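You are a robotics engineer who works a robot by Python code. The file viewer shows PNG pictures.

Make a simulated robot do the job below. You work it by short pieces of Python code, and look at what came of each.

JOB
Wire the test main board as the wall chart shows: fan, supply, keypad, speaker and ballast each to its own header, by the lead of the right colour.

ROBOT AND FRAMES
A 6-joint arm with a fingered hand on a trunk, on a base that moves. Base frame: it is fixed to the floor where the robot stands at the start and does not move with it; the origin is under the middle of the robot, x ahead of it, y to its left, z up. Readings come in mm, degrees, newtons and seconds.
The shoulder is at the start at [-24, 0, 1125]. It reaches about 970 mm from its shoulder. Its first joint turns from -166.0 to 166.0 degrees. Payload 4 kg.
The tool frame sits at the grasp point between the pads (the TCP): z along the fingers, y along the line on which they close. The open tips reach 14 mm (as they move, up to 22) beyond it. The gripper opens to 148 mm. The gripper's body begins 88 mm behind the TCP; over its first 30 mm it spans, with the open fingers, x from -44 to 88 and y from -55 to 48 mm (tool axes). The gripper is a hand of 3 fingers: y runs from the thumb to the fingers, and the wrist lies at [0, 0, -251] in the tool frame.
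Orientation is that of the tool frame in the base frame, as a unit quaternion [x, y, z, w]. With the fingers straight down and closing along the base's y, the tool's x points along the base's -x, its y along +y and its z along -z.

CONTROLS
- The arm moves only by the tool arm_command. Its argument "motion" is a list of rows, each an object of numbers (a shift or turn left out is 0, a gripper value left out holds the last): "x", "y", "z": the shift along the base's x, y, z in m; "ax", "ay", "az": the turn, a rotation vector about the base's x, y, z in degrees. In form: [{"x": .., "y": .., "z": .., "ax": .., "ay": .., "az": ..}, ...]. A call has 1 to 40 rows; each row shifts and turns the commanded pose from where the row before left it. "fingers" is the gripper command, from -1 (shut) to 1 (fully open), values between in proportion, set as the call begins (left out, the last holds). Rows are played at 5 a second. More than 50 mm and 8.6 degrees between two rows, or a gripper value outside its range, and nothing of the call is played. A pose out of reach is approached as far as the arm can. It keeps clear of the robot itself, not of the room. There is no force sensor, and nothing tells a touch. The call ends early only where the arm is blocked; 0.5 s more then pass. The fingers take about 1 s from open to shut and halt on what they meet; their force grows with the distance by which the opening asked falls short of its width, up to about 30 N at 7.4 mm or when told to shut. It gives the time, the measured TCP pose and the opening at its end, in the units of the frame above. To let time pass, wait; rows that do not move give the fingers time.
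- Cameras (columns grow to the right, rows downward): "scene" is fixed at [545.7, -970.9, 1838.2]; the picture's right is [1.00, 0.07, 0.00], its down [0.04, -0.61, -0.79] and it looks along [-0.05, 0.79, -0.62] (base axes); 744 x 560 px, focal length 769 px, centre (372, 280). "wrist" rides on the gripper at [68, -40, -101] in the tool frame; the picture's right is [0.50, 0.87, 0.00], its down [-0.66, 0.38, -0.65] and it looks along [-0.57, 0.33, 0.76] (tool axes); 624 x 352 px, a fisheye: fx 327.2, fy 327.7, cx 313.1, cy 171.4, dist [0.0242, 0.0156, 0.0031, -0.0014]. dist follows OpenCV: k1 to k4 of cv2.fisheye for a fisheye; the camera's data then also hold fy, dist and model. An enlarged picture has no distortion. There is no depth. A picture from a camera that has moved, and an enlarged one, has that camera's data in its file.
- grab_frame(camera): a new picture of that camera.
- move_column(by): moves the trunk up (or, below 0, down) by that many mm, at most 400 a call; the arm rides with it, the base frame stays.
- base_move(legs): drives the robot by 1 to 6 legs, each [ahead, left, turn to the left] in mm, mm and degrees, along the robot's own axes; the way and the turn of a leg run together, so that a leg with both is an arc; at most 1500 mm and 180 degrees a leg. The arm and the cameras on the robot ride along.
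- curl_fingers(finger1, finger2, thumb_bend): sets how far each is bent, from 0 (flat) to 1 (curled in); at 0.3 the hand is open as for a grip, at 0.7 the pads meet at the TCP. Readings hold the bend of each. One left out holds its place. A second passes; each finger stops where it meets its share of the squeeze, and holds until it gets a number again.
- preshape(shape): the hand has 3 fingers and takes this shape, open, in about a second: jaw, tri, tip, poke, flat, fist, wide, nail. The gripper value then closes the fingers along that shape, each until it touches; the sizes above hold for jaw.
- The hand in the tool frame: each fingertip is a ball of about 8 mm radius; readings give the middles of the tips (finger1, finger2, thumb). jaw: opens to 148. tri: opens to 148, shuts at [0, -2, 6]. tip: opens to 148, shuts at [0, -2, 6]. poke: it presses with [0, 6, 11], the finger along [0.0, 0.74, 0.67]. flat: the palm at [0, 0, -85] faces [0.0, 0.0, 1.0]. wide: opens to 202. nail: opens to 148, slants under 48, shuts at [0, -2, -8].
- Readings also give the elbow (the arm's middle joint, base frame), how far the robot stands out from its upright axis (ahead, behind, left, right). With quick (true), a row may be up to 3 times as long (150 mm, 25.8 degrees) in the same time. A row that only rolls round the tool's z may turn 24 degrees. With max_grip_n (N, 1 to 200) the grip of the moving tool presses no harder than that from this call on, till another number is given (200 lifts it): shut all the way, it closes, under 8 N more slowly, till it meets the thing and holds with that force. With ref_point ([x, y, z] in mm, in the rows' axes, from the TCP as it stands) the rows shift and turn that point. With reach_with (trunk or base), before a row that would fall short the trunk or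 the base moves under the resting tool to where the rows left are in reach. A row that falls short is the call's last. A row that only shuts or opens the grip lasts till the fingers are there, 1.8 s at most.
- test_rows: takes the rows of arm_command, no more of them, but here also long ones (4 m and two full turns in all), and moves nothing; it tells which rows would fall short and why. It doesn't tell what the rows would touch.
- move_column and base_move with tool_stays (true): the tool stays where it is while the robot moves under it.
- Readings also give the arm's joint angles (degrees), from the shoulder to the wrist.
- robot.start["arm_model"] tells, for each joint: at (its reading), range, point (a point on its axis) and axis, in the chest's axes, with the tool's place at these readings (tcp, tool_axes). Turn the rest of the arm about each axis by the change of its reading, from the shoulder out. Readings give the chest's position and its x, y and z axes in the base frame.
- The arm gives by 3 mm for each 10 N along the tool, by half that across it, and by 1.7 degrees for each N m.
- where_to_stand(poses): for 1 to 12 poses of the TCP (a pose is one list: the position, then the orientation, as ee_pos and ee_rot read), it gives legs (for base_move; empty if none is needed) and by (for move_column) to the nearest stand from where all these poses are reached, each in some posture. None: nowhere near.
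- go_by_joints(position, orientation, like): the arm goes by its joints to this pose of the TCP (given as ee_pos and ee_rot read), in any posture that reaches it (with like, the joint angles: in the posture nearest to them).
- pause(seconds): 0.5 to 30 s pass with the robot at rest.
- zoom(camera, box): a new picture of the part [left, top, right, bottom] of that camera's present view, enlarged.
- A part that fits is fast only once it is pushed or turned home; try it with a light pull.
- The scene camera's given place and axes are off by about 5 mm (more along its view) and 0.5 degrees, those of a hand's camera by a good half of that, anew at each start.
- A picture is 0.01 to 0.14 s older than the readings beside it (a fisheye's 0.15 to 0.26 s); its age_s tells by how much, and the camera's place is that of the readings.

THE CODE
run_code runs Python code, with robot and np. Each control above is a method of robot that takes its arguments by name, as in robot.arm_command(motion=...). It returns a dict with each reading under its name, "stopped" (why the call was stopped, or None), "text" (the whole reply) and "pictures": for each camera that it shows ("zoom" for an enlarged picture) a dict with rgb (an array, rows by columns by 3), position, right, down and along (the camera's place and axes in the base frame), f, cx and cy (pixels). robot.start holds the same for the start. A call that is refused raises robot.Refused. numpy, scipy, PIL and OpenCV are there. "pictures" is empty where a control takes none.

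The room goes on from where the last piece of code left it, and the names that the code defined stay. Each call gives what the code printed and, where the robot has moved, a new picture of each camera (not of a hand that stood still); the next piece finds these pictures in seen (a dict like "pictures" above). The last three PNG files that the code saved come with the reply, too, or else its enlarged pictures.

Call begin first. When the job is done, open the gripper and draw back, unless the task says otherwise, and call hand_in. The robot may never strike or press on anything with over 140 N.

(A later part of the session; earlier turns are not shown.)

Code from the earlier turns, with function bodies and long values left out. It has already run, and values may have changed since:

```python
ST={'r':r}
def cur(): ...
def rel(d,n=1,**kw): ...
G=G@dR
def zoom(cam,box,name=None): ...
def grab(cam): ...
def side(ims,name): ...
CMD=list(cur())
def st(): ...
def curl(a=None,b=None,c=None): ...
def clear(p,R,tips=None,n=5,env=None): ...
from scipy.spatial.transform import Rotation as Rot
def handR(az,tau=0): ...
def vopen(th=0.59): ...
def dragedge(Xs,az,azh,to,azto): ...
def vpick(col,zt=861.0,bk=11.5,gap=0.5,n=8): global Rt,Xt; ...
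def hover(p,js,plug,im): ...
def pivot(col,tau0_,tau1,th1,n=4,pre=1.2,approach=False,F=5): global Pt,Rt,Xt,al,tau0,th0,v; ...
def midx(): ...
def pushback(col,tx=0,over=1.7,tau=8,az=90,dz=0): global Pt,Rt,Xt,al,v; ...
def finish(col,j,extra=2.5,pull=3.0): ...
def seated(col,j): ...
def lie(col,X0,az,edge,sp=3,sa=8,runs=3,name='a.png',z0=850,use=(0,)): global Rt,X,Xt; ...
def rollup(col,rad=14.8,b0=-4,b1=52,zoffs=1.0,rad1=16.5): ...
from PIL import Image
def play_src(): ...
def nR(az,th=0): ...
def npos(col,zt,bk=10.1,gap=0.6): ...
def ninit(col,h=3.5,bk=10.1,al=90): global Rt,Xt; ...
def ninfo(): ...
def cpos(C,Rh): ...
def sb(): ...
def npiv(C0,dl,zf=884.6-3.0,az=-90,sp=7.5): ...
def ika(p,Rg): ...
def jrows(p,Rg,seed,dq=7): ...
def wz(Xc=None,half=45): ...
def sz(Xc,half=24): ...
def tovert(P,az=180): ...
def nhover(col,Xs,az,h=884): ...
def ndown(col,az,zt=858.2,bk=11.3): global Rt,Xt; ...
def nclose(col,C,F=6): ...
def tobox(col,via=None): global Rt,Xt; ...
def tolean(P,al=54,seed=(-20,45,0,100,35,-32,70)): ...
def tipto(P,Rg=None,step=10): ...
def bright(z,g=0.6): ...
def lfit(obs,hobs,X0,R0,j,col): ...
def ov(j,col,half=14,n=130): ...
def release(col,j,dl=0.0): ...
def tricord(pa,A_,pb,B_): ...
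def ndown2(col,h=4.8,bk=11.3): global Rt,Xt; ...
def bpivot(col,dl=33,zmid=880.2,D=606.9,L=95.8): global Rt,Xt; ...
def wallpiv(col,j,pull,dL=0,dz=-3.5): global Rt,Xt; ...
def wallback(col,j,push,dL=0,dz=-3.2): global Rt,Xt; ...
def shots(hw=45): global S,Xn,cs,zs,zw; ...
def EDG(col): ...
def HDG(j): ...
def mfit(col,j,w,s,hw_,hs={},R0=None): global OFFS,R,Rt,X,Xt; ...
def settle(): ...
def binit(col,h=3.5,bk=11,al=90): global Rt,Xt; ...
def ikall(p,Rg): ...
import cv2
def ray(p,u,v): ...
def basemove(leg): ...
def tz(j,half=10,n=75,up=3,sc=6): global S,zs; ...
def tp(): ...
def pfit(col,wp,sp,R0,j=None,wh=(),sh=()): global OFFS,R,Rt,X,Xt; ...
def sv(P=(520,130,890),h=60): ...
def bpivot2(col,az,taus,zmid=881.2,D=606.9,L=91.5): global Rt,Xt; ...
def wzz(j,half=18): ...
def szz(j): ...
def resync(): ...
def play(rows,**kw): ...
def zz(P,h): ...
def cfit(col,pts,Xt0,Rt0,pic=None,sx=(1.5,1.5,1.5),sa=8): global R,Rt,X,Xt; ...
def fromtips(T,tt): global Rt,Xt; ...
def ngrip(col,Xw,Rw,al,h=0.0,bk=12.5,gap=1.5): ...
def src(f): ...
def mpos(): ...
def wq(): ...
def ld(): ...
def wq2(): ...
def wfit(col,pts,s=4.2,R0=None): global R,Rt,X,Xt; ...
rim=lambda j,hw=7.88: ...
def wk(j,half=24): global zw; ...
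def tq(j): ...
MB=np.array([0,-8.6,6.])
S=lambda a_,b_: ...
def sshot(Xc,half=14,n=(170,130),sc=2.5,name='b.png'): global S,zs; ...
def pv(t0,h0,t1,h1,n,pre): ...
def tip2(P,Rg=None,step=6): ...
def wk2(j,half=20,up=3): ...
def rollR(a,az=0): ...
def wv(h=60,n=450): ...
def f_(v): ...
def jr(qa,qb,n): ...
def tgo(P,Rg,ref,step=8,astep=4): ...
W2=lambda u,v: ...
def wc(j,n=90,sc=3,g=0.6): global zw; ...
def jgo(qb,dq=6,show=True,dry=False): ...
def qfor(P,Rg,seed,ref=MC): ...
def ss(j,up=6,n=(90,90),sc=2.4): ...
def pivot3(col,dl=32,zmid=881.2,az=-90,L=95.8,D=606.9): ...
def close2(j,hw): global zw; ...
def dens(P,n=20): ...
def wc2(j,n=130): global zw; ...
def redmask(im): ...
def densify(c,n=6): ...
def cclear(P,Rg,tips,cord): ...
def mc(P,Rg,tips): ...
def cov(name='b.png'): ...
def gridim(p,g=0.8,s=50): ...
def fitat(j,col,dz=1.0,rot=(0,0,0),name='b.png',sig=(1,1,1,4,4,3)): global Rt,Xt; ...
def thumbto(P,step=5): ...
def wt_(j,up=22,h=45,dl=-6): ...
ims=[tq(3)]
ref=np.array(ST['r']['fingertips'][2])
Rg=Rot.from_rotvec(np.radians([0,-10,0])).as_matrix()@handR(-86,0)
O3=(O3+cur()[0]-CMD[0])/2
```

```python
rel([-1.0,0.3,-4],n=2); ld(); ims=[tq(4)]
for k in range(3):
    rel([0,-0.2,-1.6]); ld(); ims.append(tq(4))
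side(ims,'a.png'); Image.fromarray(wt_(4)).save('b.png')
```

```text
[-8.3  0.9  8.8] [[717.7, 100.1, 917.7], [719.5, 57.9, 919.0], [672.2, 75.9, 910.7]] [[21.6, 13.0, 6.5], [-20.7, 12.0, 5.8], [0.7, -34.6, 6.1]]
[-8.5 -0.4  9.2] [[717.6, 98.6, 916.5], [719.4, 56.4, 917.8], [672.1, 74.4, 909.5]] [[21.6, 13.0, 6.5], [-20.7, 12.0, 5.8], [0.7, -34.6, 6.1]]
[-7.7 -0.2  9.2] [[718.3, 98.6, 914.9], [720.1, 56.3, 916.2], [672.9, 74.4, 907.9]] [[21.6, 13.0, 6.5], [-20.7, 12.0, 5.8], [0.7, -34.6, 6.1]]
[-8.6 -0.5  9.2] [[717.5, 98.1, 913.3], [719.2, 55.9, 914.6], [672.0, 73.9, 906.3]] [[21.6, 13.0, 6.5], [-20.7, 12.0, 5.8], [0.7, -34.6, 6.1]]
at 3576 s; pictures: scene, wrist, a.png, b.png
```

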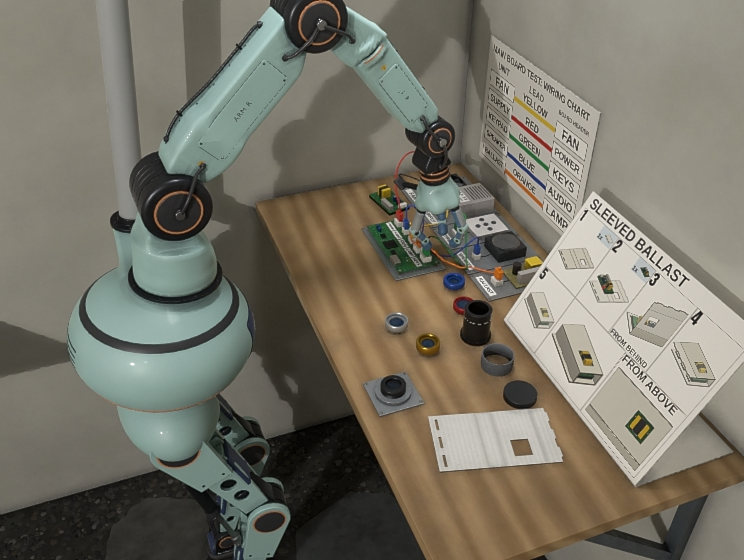

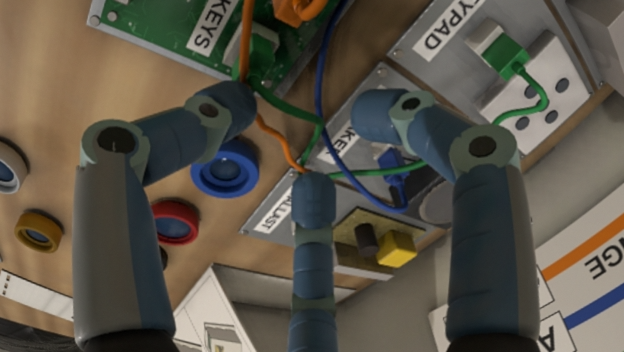

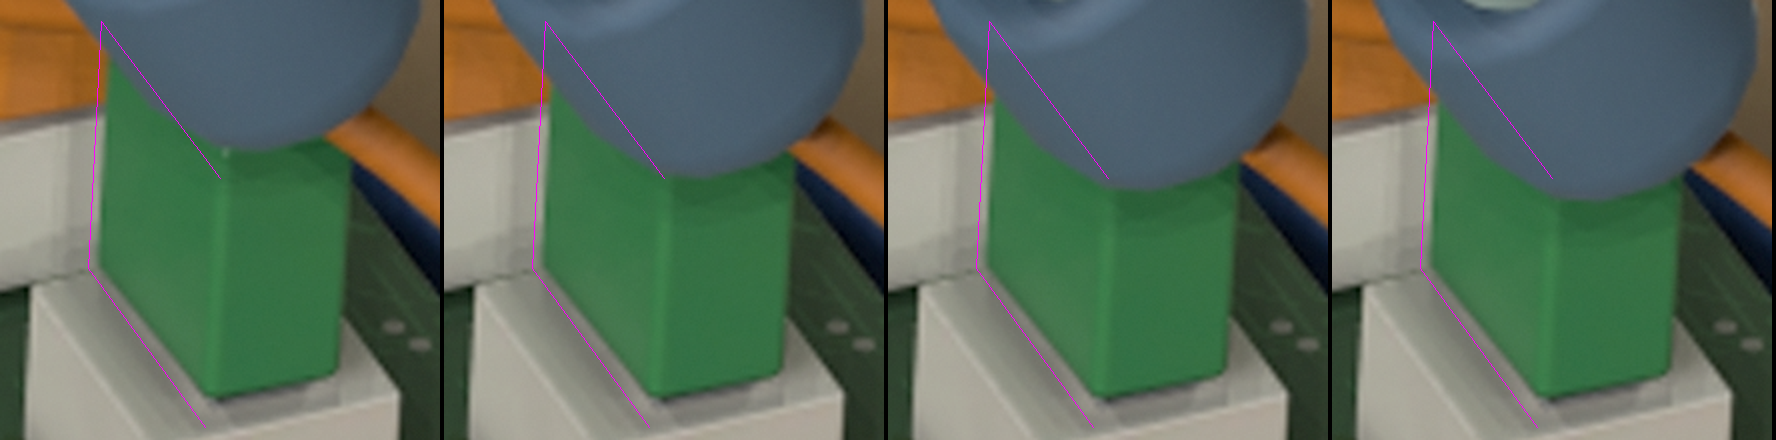

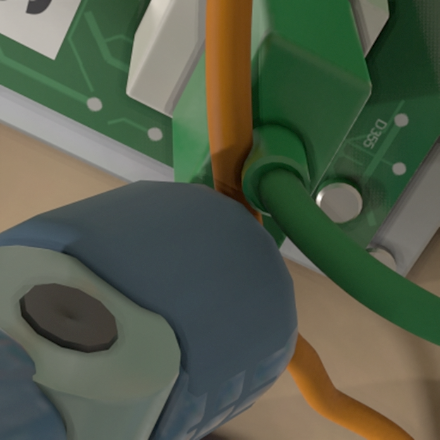

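```python
ims=[]
for k in range(3):
    rel([0.1,-0.4,-1.1]); ld(); ims.append(tq(4))
ims.append(wt_(4)); side(ims,'a.png')
```

```text
[-9.8 -1.1  9.7] [[716.3, 97.1, 912.7], [718.1, 54.9, 914.0], [672.2, 72.2, 905.4]] [[21.6, 13.0, 6.5], [-20.7, 12.0, 5.8], [-0.1, -33.4, 6.7]]
[-8.6  0.5 11.4] [[717.6, 98.4, 913.2], [719.5, 56.1, 914.6], [671.5, 72.5, 907.1]] [[21.6, 13.0, 6.5], [-20.7, 12.0, 5.8], [-0.9, -35.3, 5.4]]
[-8.9  0.8 12.7] [[717.4, 98.3, 913.5], [719.2, 56.0, 914.7], [671.1, 73.2, 906.4]] [[21.6, 13.0, 6.5], [-20.7, 12.0, 5.8], [-0.1, -35.5, 6.2]]
at 3579 s; pictures: scene, wrist, a.png
```

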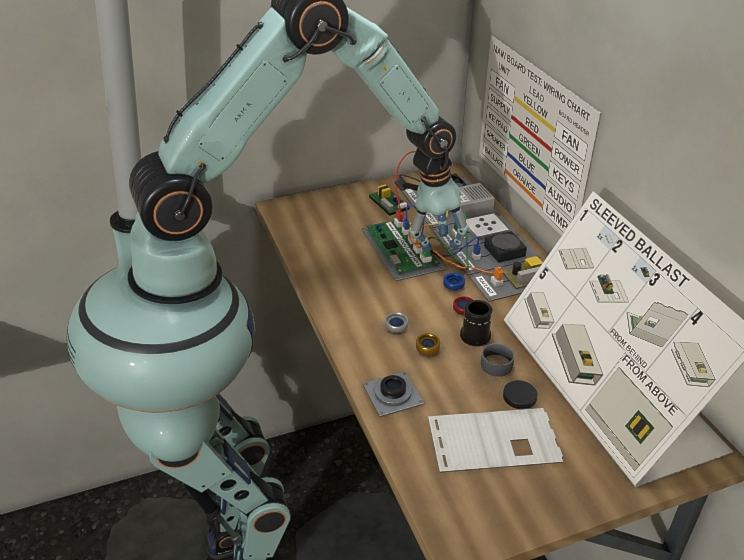

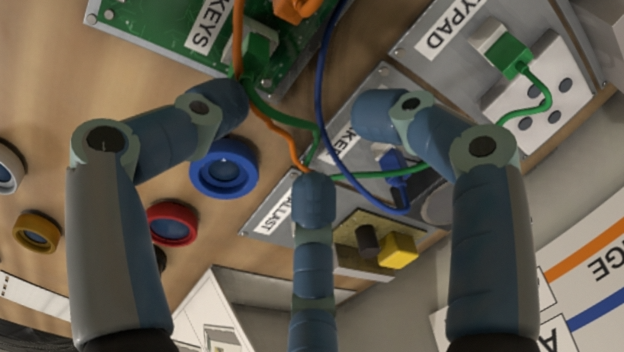

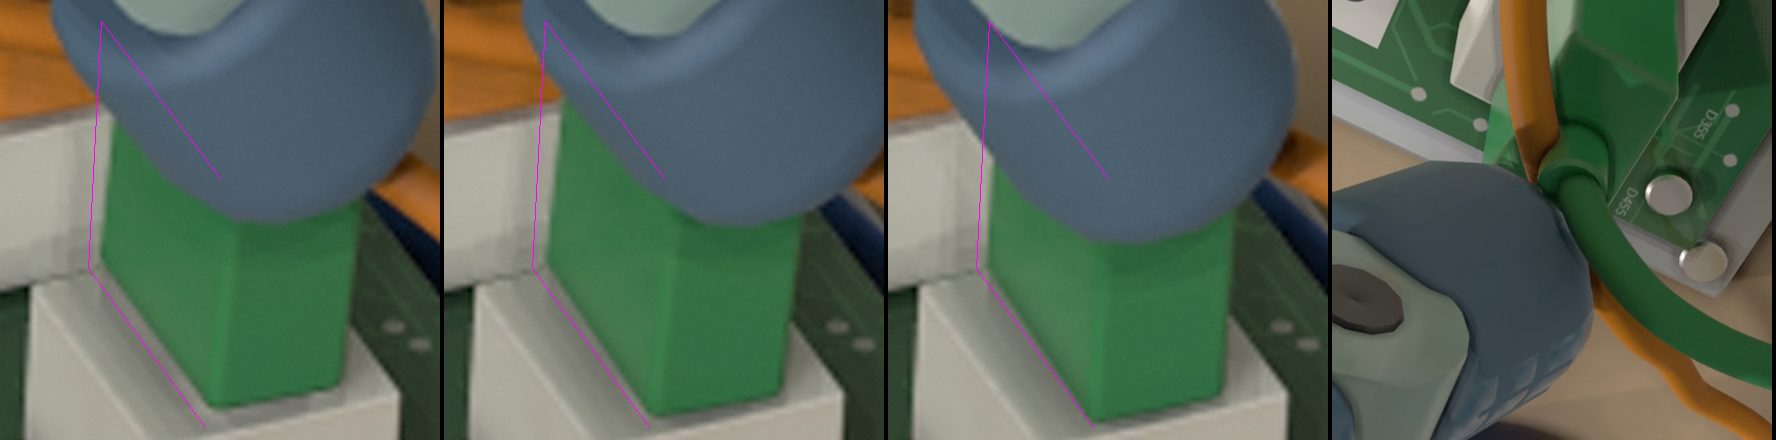

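```python
rel([0,0,5],n=3); rel([0,-1,10],n=3); rel([0,0,30],n=3); ld()
side([tq(3),tq(4),tq(9),tq(7)],'a.png'); Image.fromarray(zz(np.array([725,80,890.]),75)).save('b.png')
```

```text
[-7.7 -1.2  8.6] [[718.6, 95.3, 954.4], [720.4, 53.0, 955.7], [674.2, 69.8, 947.3]] [[21.6, 13.0, 6.5], [-20.7, 12.0, 5.8], [-0.6, -33.7, 6.4]]
at 3582 s; pictures: scene, wrist, a.png, b.png
```

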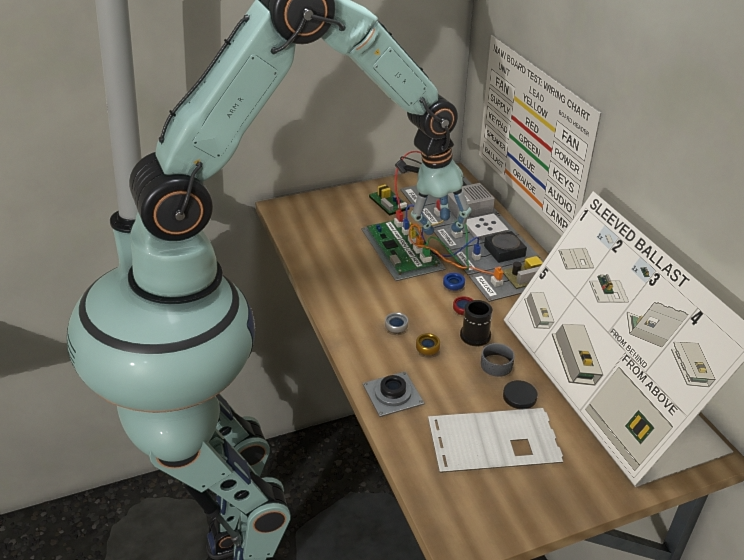

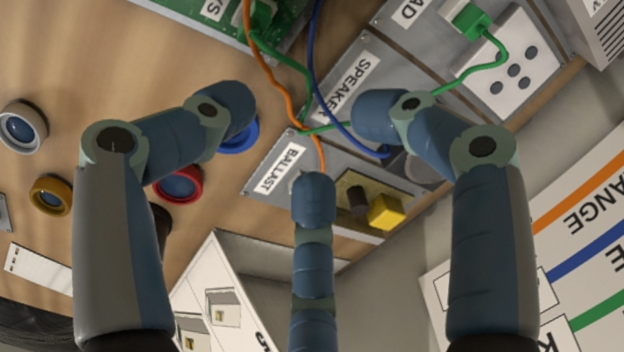

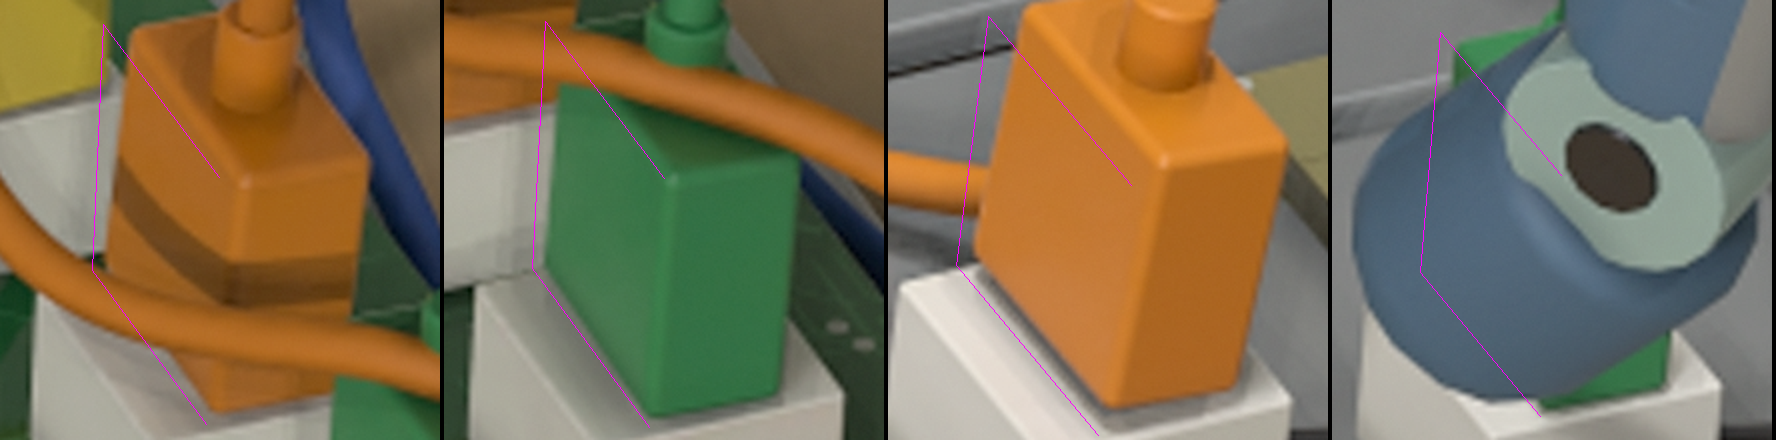

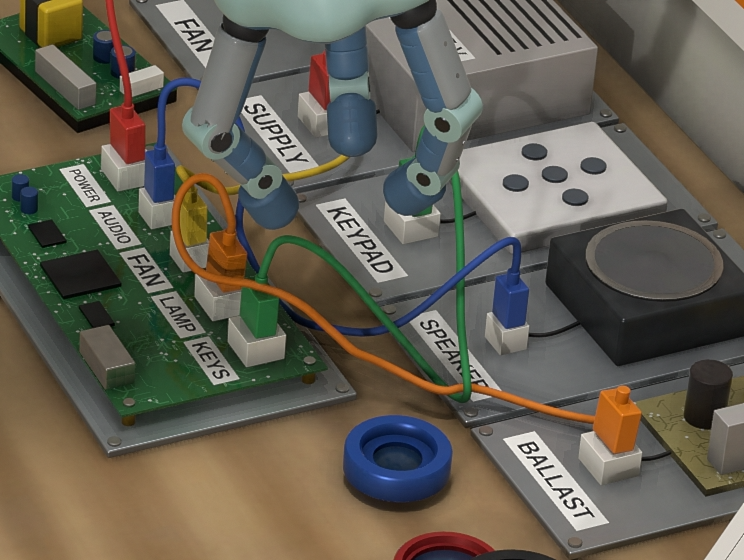

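```python
curl(0.64,0.64,0.56)
O3=cur()[0]-CMD[0]; ref=np.array(ST['r']['fingertips'][2])
Rg=Rot.from_rotvec(np.radians([0,-8,0])).as_matrix()@handR(-90,0)
print(tgo(np.array([700,40,975.])-O3,Rg,ref,step=15),tgo(np.array([784,-36,950.])-O3,Rg,ref,step=15))
O3=cur()[0]-CMD[0]; thumbto([785.5,-36,915],step=8); O3=(O3+cur()[0]-CMD[0])/2; thumbto([785.8,-36.0,900],step=4); ld(); print(clear(*cur()))
side([wt_(9,dl=0),tq(9)],'a.png')
```

```text
True True
[-8.9 -0.4  9.2] [[828.3, -18.6, 906.8], [827.0, -52.4, 906.8], [785.0, -36.0, 900.7]] [[16.9, 9.9, 6.0], [-16.9, 8.7, 5.9], [-0.6, -33.7, 6.4]]
[('f3.0', 'p9', 4.2), ('f2.0', 'ballast', 13.3), ('f1.0', 'bcap', 16.3), ('f1.0', 'bmid', 19.0), ('f3.1', 'p9', 19.1)]
at 3588 s; pictures: scene, wrist, a.png
```

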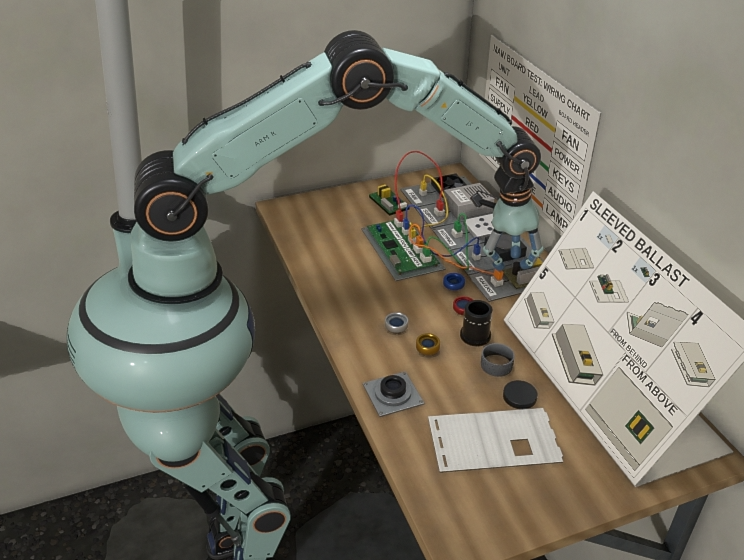

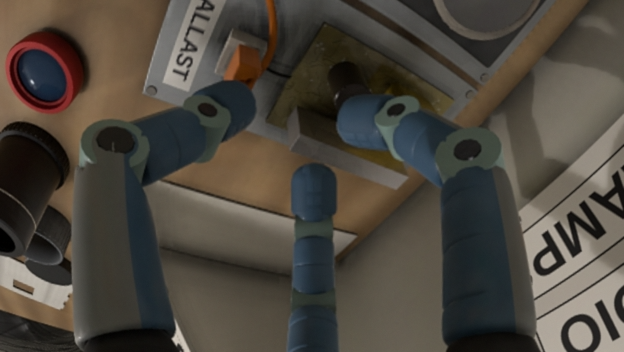

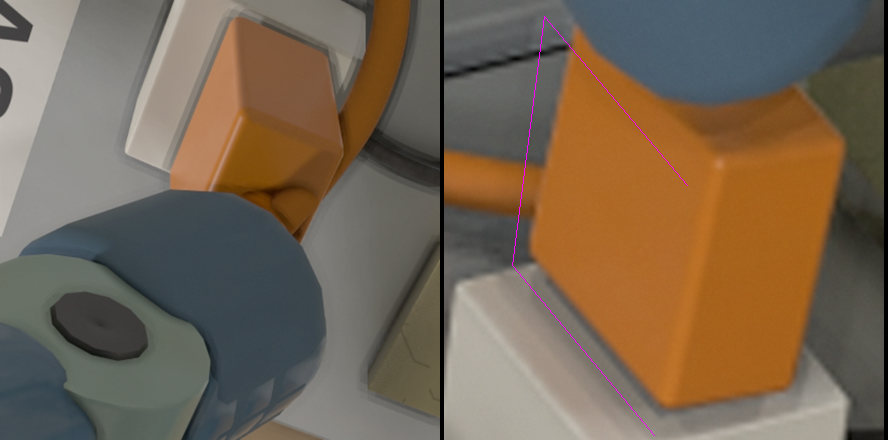

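```python
rel([1.2,0,-3],n=2); ld(); ims=[tq(9)]
for d in ([0,0,-1.3],[-0.5,0,-1.1],[-0.7,0,-0.9]):
    rel(d); ld(); ims.append(tq(9))
side(ims,'a.png')
```

```text
[-7.9  0.9  9.7] [[830.5, -17.3, 904.3], [829.2, -51.1, 904.3], [787.3, -34.7, 898.3]] [[16.9, 9.9, 6.0], [-16.9, 8.7, 5.9], [-0.6, -33.7, 6.4]]
[-6.9  0.1 10.4] [[831.4, -18.1, 903.7], [830.2, -51.9, 903.7], [787.4, -34.9, 899.2]] [[16.9, 9.9, 6.0], [-16.9, 8.7, 5.9], [0.1, -34.3, 4.8]]
[-7.  -0.4 10.9] [[830.8, -18.6, 903.1], [829.7, -52.4, 903.1], [787.9, -35.4, 898.3]] [[16.9, 9.9, 6.0], [-16.9, 8.7, 5.9], [0.1, -33.3, 5.3]]
[-8.8 -0.1 10.9] [[828.3, -18.3, 902.2], [827.1, -52.1, 902.2], [785.4, -35.1, 897.4]] [[16.9, 9.9, 6.0], [-16.9, 8.7, 5.9], [0.1, -33.3, 5.3]]
at 3591 s; pictures: scene, wrist, a.png
```

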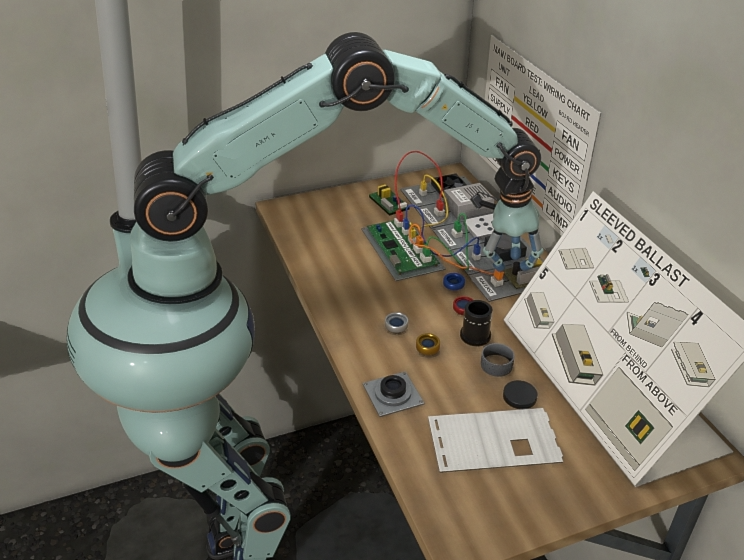

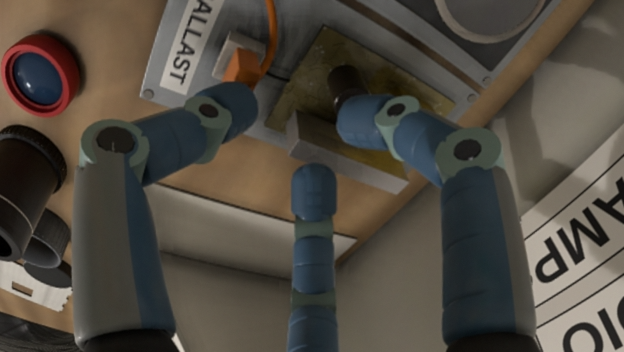

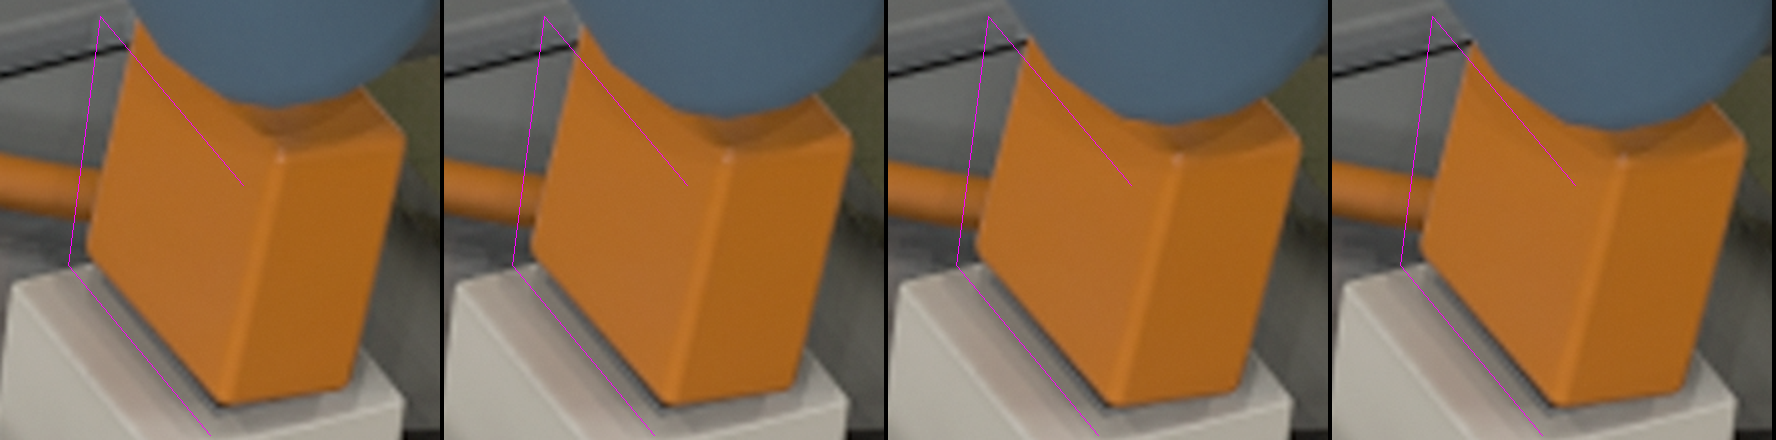

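```python
ims=[]
for d in ([-1.2,0,0],[-1.2,0,-0.2],[-1.0,0,-0.3]):
    rel(d); ld(); ims.append(tq(9))
ims.append(wt_(9,dl=0)); side(ims,'a.png')
```

```text
[-8.2  0.4 12. ] [[827.7, -17.8, 903.3], [826.5, -51.6, 903.3], [786.5, -34.8, 898.6]] [[16.9, 9.9, 6.0], [-16.9, 8.7, 5.9], [-0.1, -31.6, 5.4]]
[-7.2  0.4 11.7] [[827.5, -17.8, 902.8], [826.4, -51.6, 902.8], [786.3, -34.8, 898.1]] [[16.9, 9.9, 6.0], [-16.9, 8.7, 5.9], [-0.1, -31.6, 5.4]]
[-9.1  1.5 12.8] [[824.6, -16.7, 903.6], [823.5, -50.5, 903.6], [783.8, -33.8, 898.9]] [[16.9, 9.9, 6.0], [-16.9, 8.7, 5.9], [-0.2, -31.2, 5.5]]
at 3592 s; pictures: scene, wrist, a.png
```

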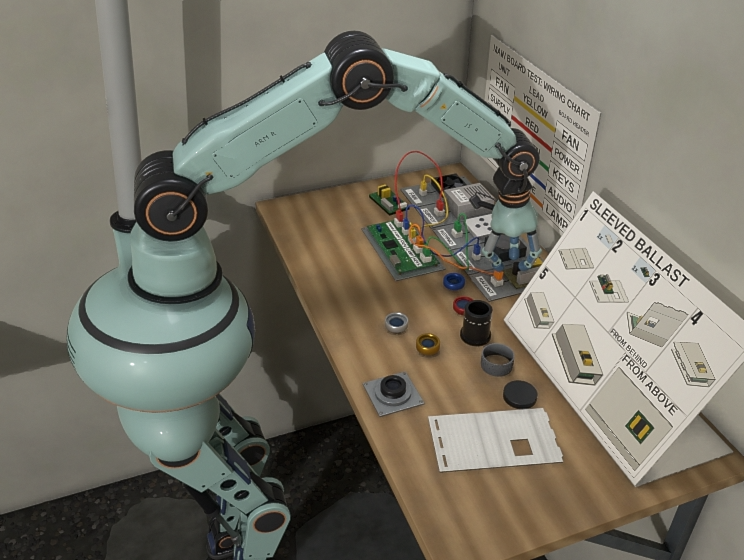

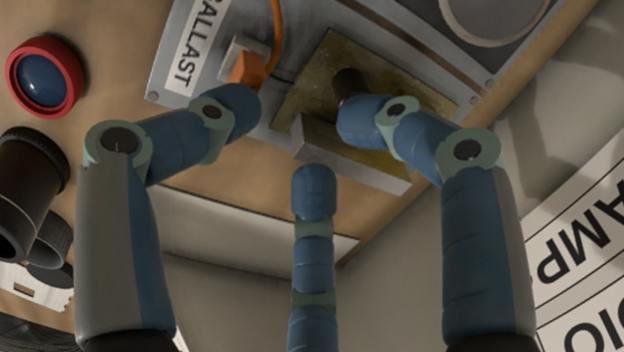

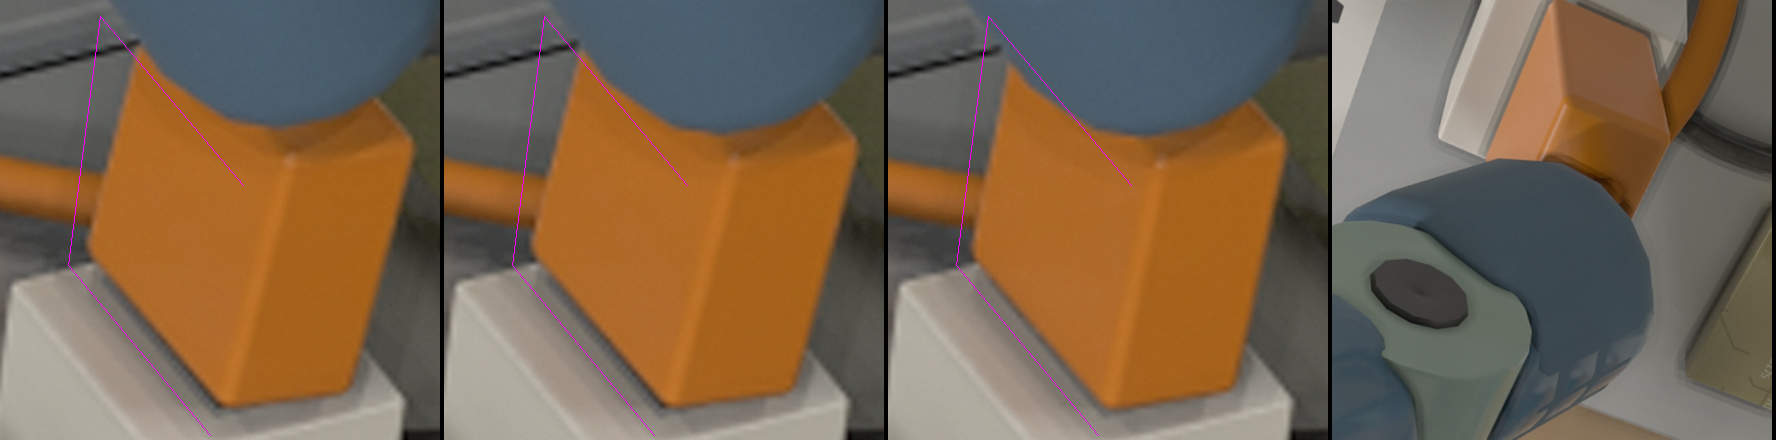

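```python
ims=[]
for d in ([-0.9,0,0],[-0.8,0,0]):
    rel(d); ld(); ims.append(tq(9))
side(ims,'a.png')
```

```text
[-8.5  1.5 13.1] [[824.3, -16.7, 903.9], [823.1, -50.5, 903.9], [783.5, -33.8, 899.2]] [[16.9, 9.9, 6.0], [-16.9, 8.7, 5.9], [-0.2, -31.2, 5.5]]
[-6.8  0.3 12.5] [[825.2, -17.9, 903.3], [824.0, -51.7, 903.3], [784.4, -35.1, 898.5]] [[16.9, 9.9, 6.0], [-16.9, 8.7, 5.9], [-0.2, -31.2, 5.5]]
at 3593 s; pictures: scene, wrist, a.png
```

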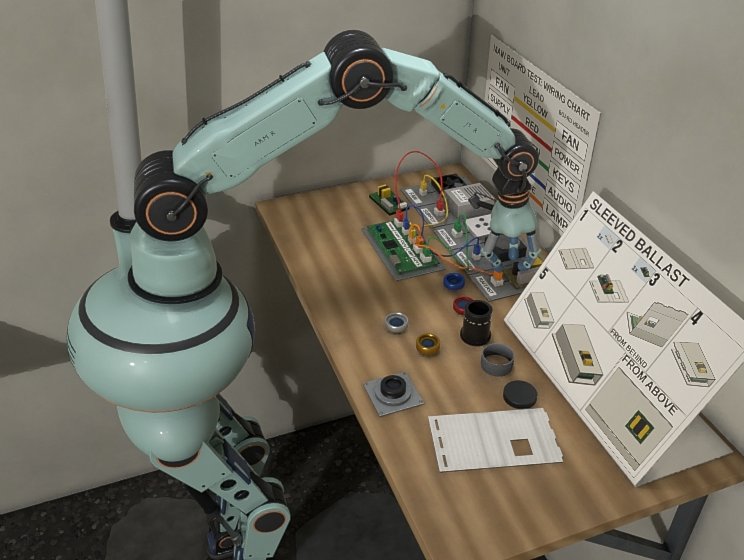

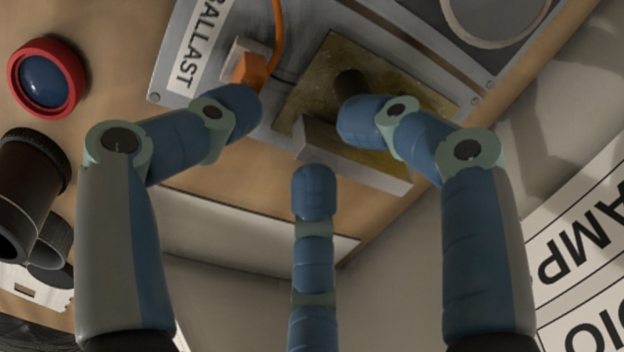

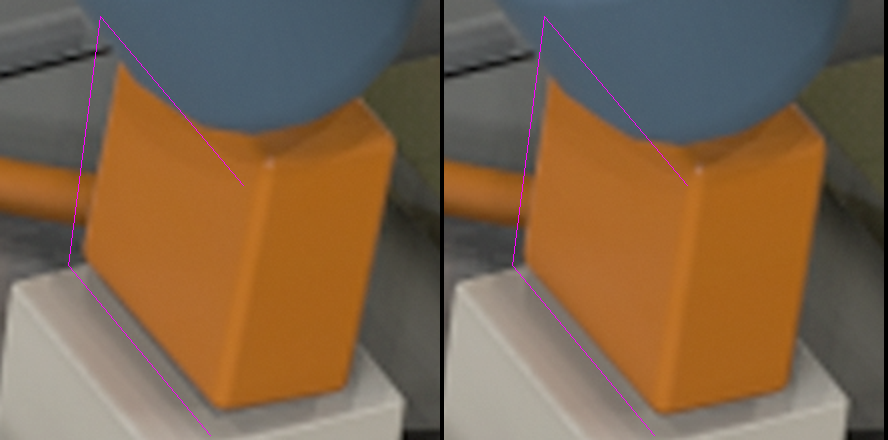

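```python
ims=[]
for d in ([-0.3,-1.0,0],[0,-1.0,-0.2],[0,-0.6,-0.1]):
    rel(d); ld(); ims.append(tq(9))
side(ims,'a.png')
```

```text
[-7.9  0.3 10.8] [[823.9, -18.9, 901.6], [822.7, -52.7, 901.6], [783.1, -36.0, 896.8]] [[16.9, 9.9, 6.0], [-16.9, 8.7, 5.9], [-0.2, -31.2, 5.5]]
[-8.4  0.8 11.5] [[823.3, -19.4, 902.1], [822.1, -53.2, 902.1], [782.5, -36.5, 897.3]] [[16.9, 9.9, 6.0], [-16.9, 8.7, 5.9], [-0.2, -31.2, 5.5]]
[-8.2  1.  11.2] [[823.5, -19.8, 901.7], [822.3, -53.6, 901.7], [782.7, -36.9, 897.0]] [[16.9, 9.9, 6.0], [-16.9, 8.7, 5.9], [-0.2, -31.2, 5.5]]
at 3594 s; pictures: scene, wrist, a.png
```

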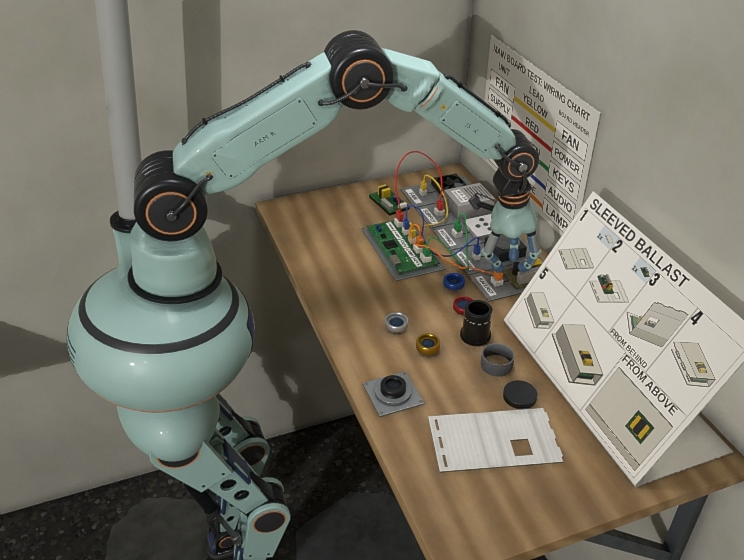

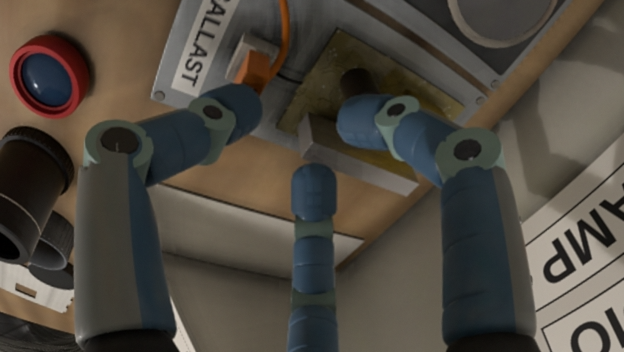

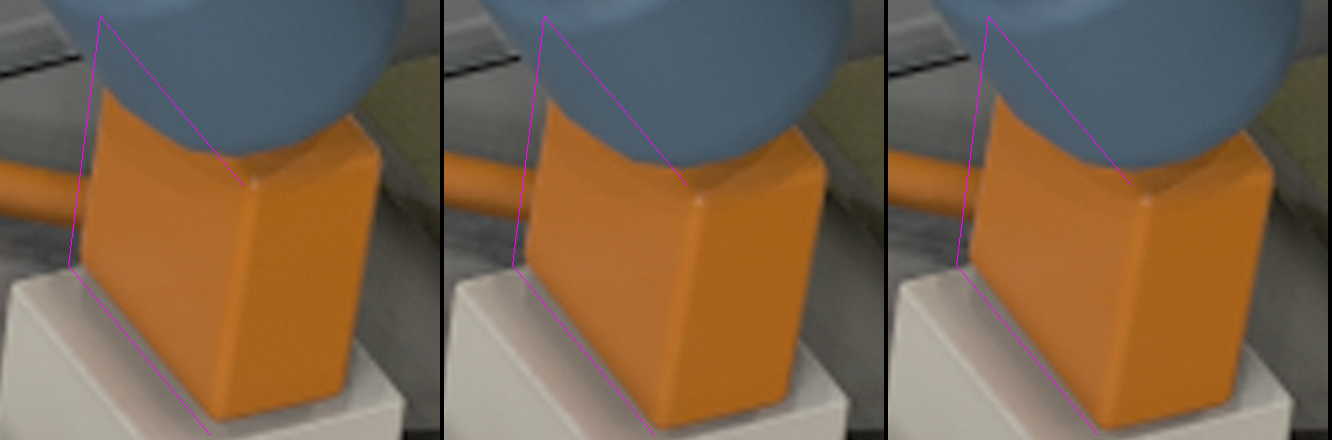

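```python
ims=[]
for d in ([0,0,1.3],[0,0,1.3],[0,0,1.5],[0,0,8]):
    rel(d,n=2); ld(); ims.append(tq(9))
side(ims,'a.png')
```

```text
[-8.3  0.9 10.4] [[823.4, -19.9, 902.2], [822.2, -53.7, 902.2], [782.6, -37.0, 897.4]] [[16.9, 9.9, 6.0], [-16.9, 8.7, 5.9], [-0.2, -31.2, 5.5]]
[-6.2  0.3 10.3] [[825.6, -20.5, 903.4], [824.3, -54.3, 903.4], [783.9, -37.1, 899.0]] [[16.9, 9.9, 6.0], [-16.9, 8.7, 5.9], [0.2, -32.0, 5.0]]
[-8.4  0.5 10.8] [[823.3, -20.3, 905.4], [822.1, -54.1, 905.4], [780.7, -37.4, 899.6]] [[16.9, 9.9, 6.0], [-16.9, 8.7, 5.9], [-0.2, -33.1, 6.2]]
[-6.9  0.3  8.9] [[824.9, -20.5, 911.5], [823.7, -54.3, 911.5], [781.8, -37.5, 906.0]] [[16.9, 9.9, 6.0], [-16.9, 8.7, 5.9], [0.0, -33.5, 5.9]]
at 3597 s; pictures: scene, wrist, a.png
```

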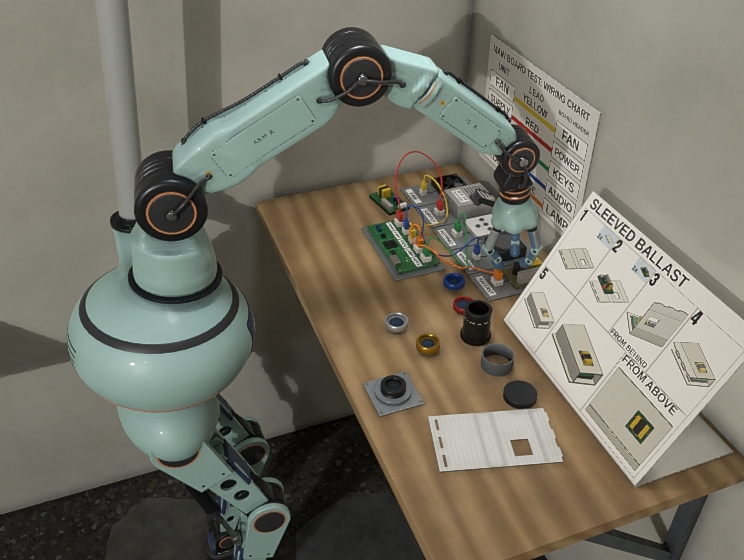

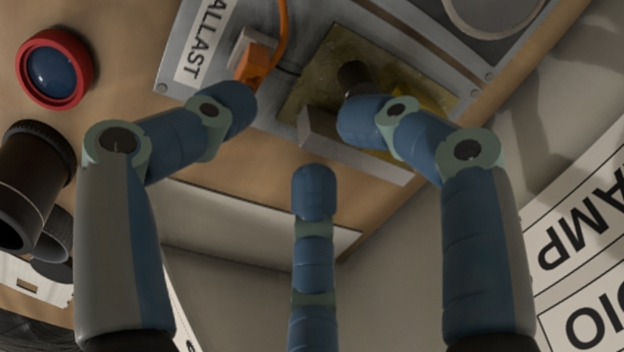

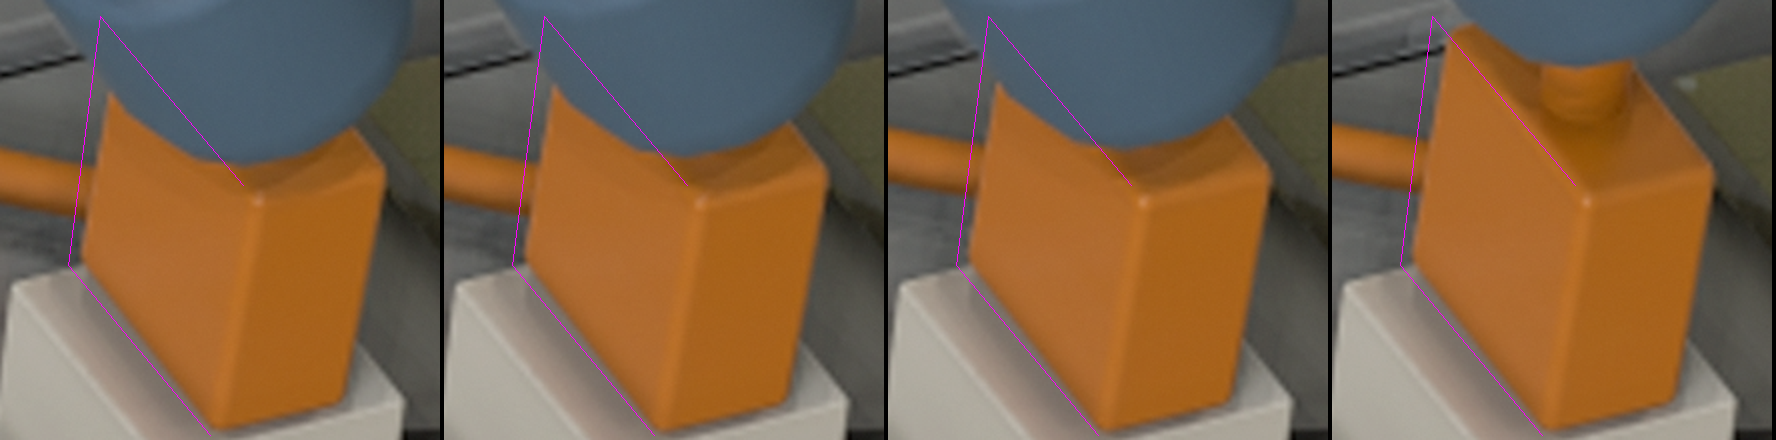

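```python
rel([0,0,60],n=4); O3=cur()[0]-CMD[0]
print(tgo(np.array([700,20,1030.])-O3,handR(-90,0),MB,step=20),tgo(np.array([560,120,1090.])-O3,handR(-90,0),MB,step=25))
T=[tq(j) for j in range(10)]
side(T[:4],'a.png'); side(T[4:7],'b.png'); side(T[7:],'c.png')
```

```text
True True
at 3602 s; pictures: scene, wrist, a.png, b.png, c.png
```

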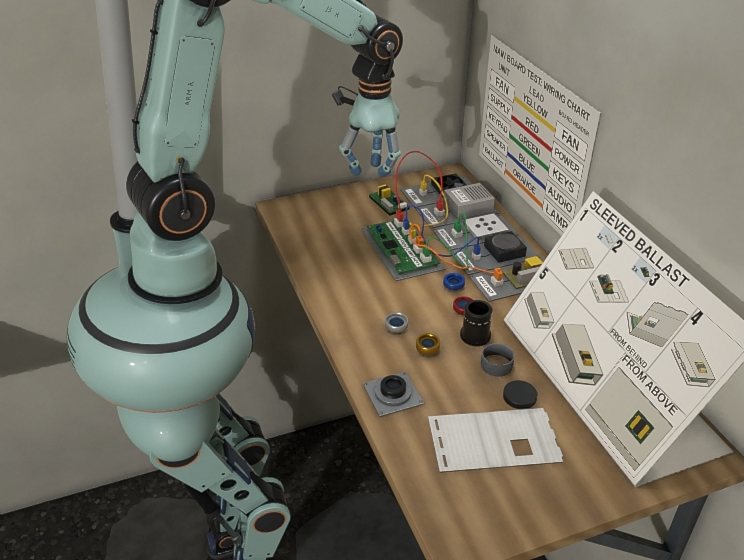

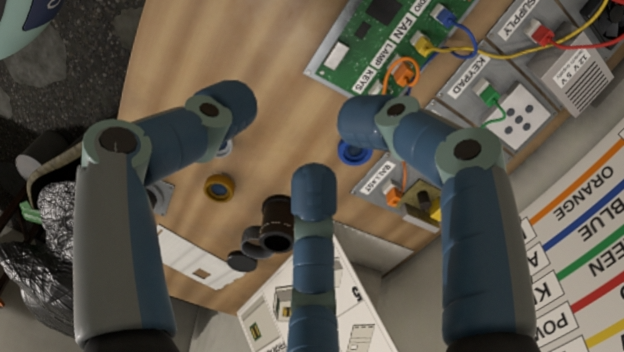

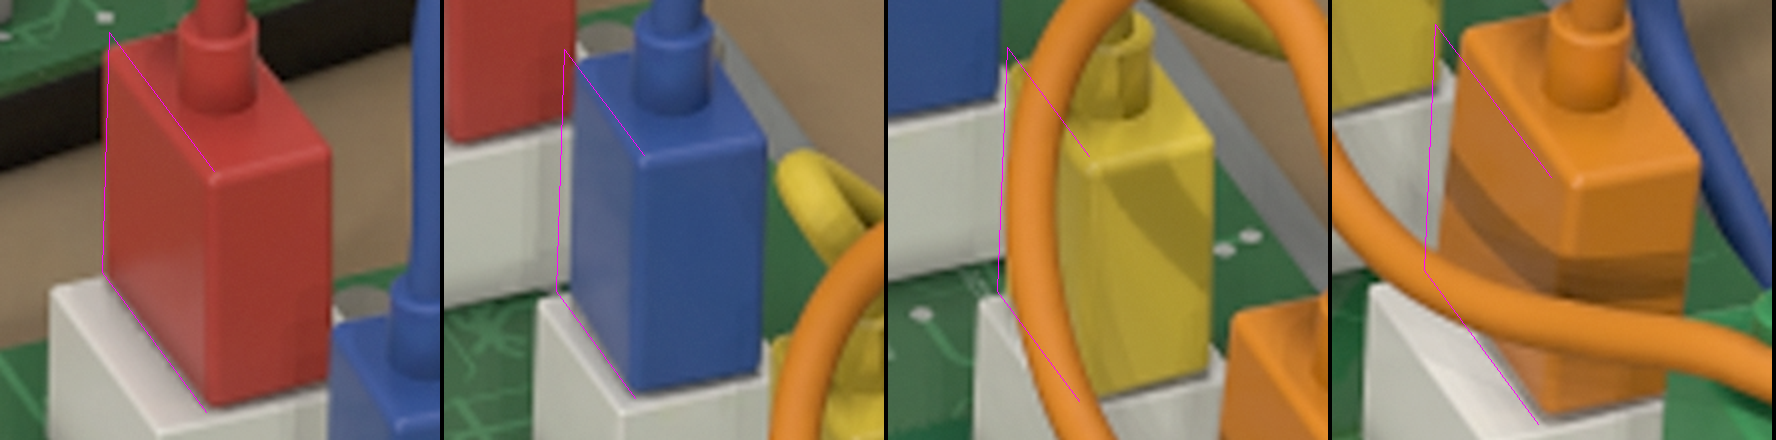

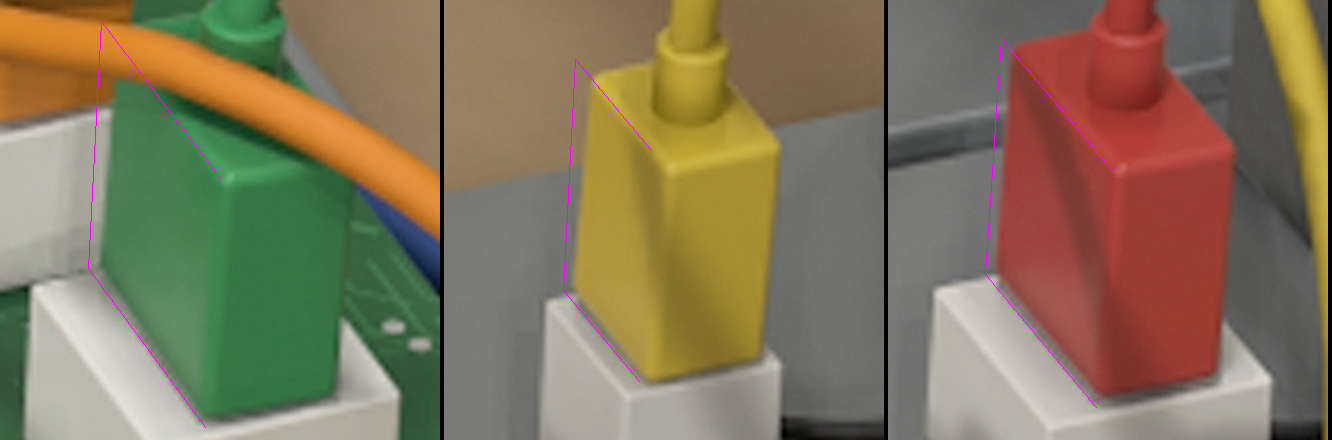

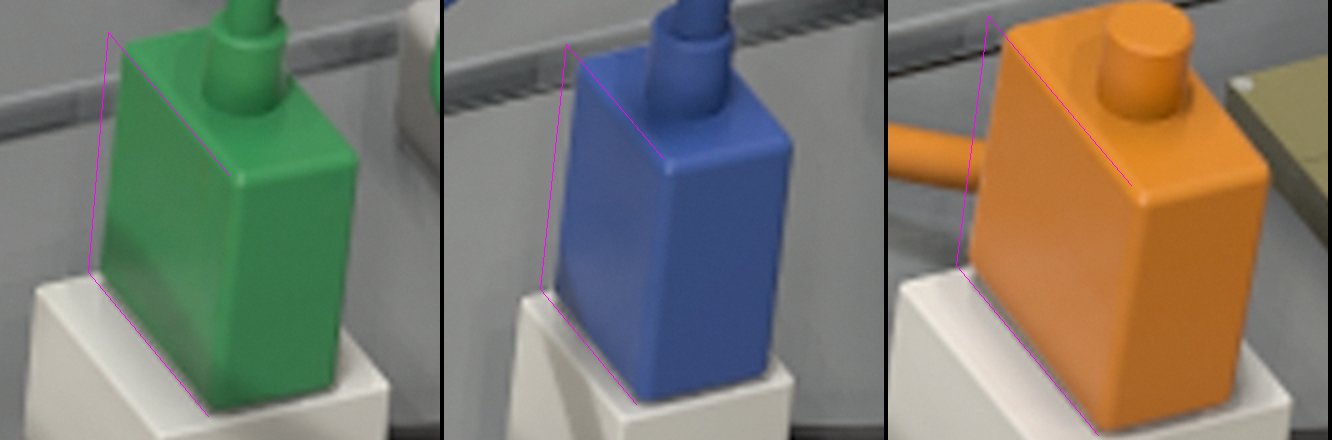

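```python
O3=cur()[0]-CMD[0]
print(tgo(np.array([470,110,1130.])-O3,handR(-90,0),MB,step=25))
play([{}]*5,fingers=1.0,max_grip_n=200); st()
s0=robot.start['pictures']['scene']['rgb']; s1=grab('scene')['rgb']
crop=lambda s: cv2.resize(s[150:490,340:640],None,fx=2.4,fy=2.4,interpolation=cv2.INTER_CUBIC)
side([crop(s0),crop(s1)],'a.png')
Image.fromarray(zoom('scene',[440,25,700,245])['rgb']).save('b.png')
Image.fromarray(zoom('scene',[355,145,555,305])['rgb']).resize((1116,840),Image.BICUBIC).save('c.png')
```

```text
True
t 3605.6 p [ 478.8  110.5 1136.1] -cmd [-8.3  0.3  9.2] [ 0.   0.6 -0.1] q [-13.0, -11.4, 0.0, 126.4, -1.4, 60.1, 13.1] tips [[70.7, 41.2, 5.7], [-70.5, 41.2, 5.9], [-0.2, -82.2, 5.9]] [0.3, 0.3, 0.3]
at 3606 s; pictures: scene, wrist, a.png, b.png, c.png
```

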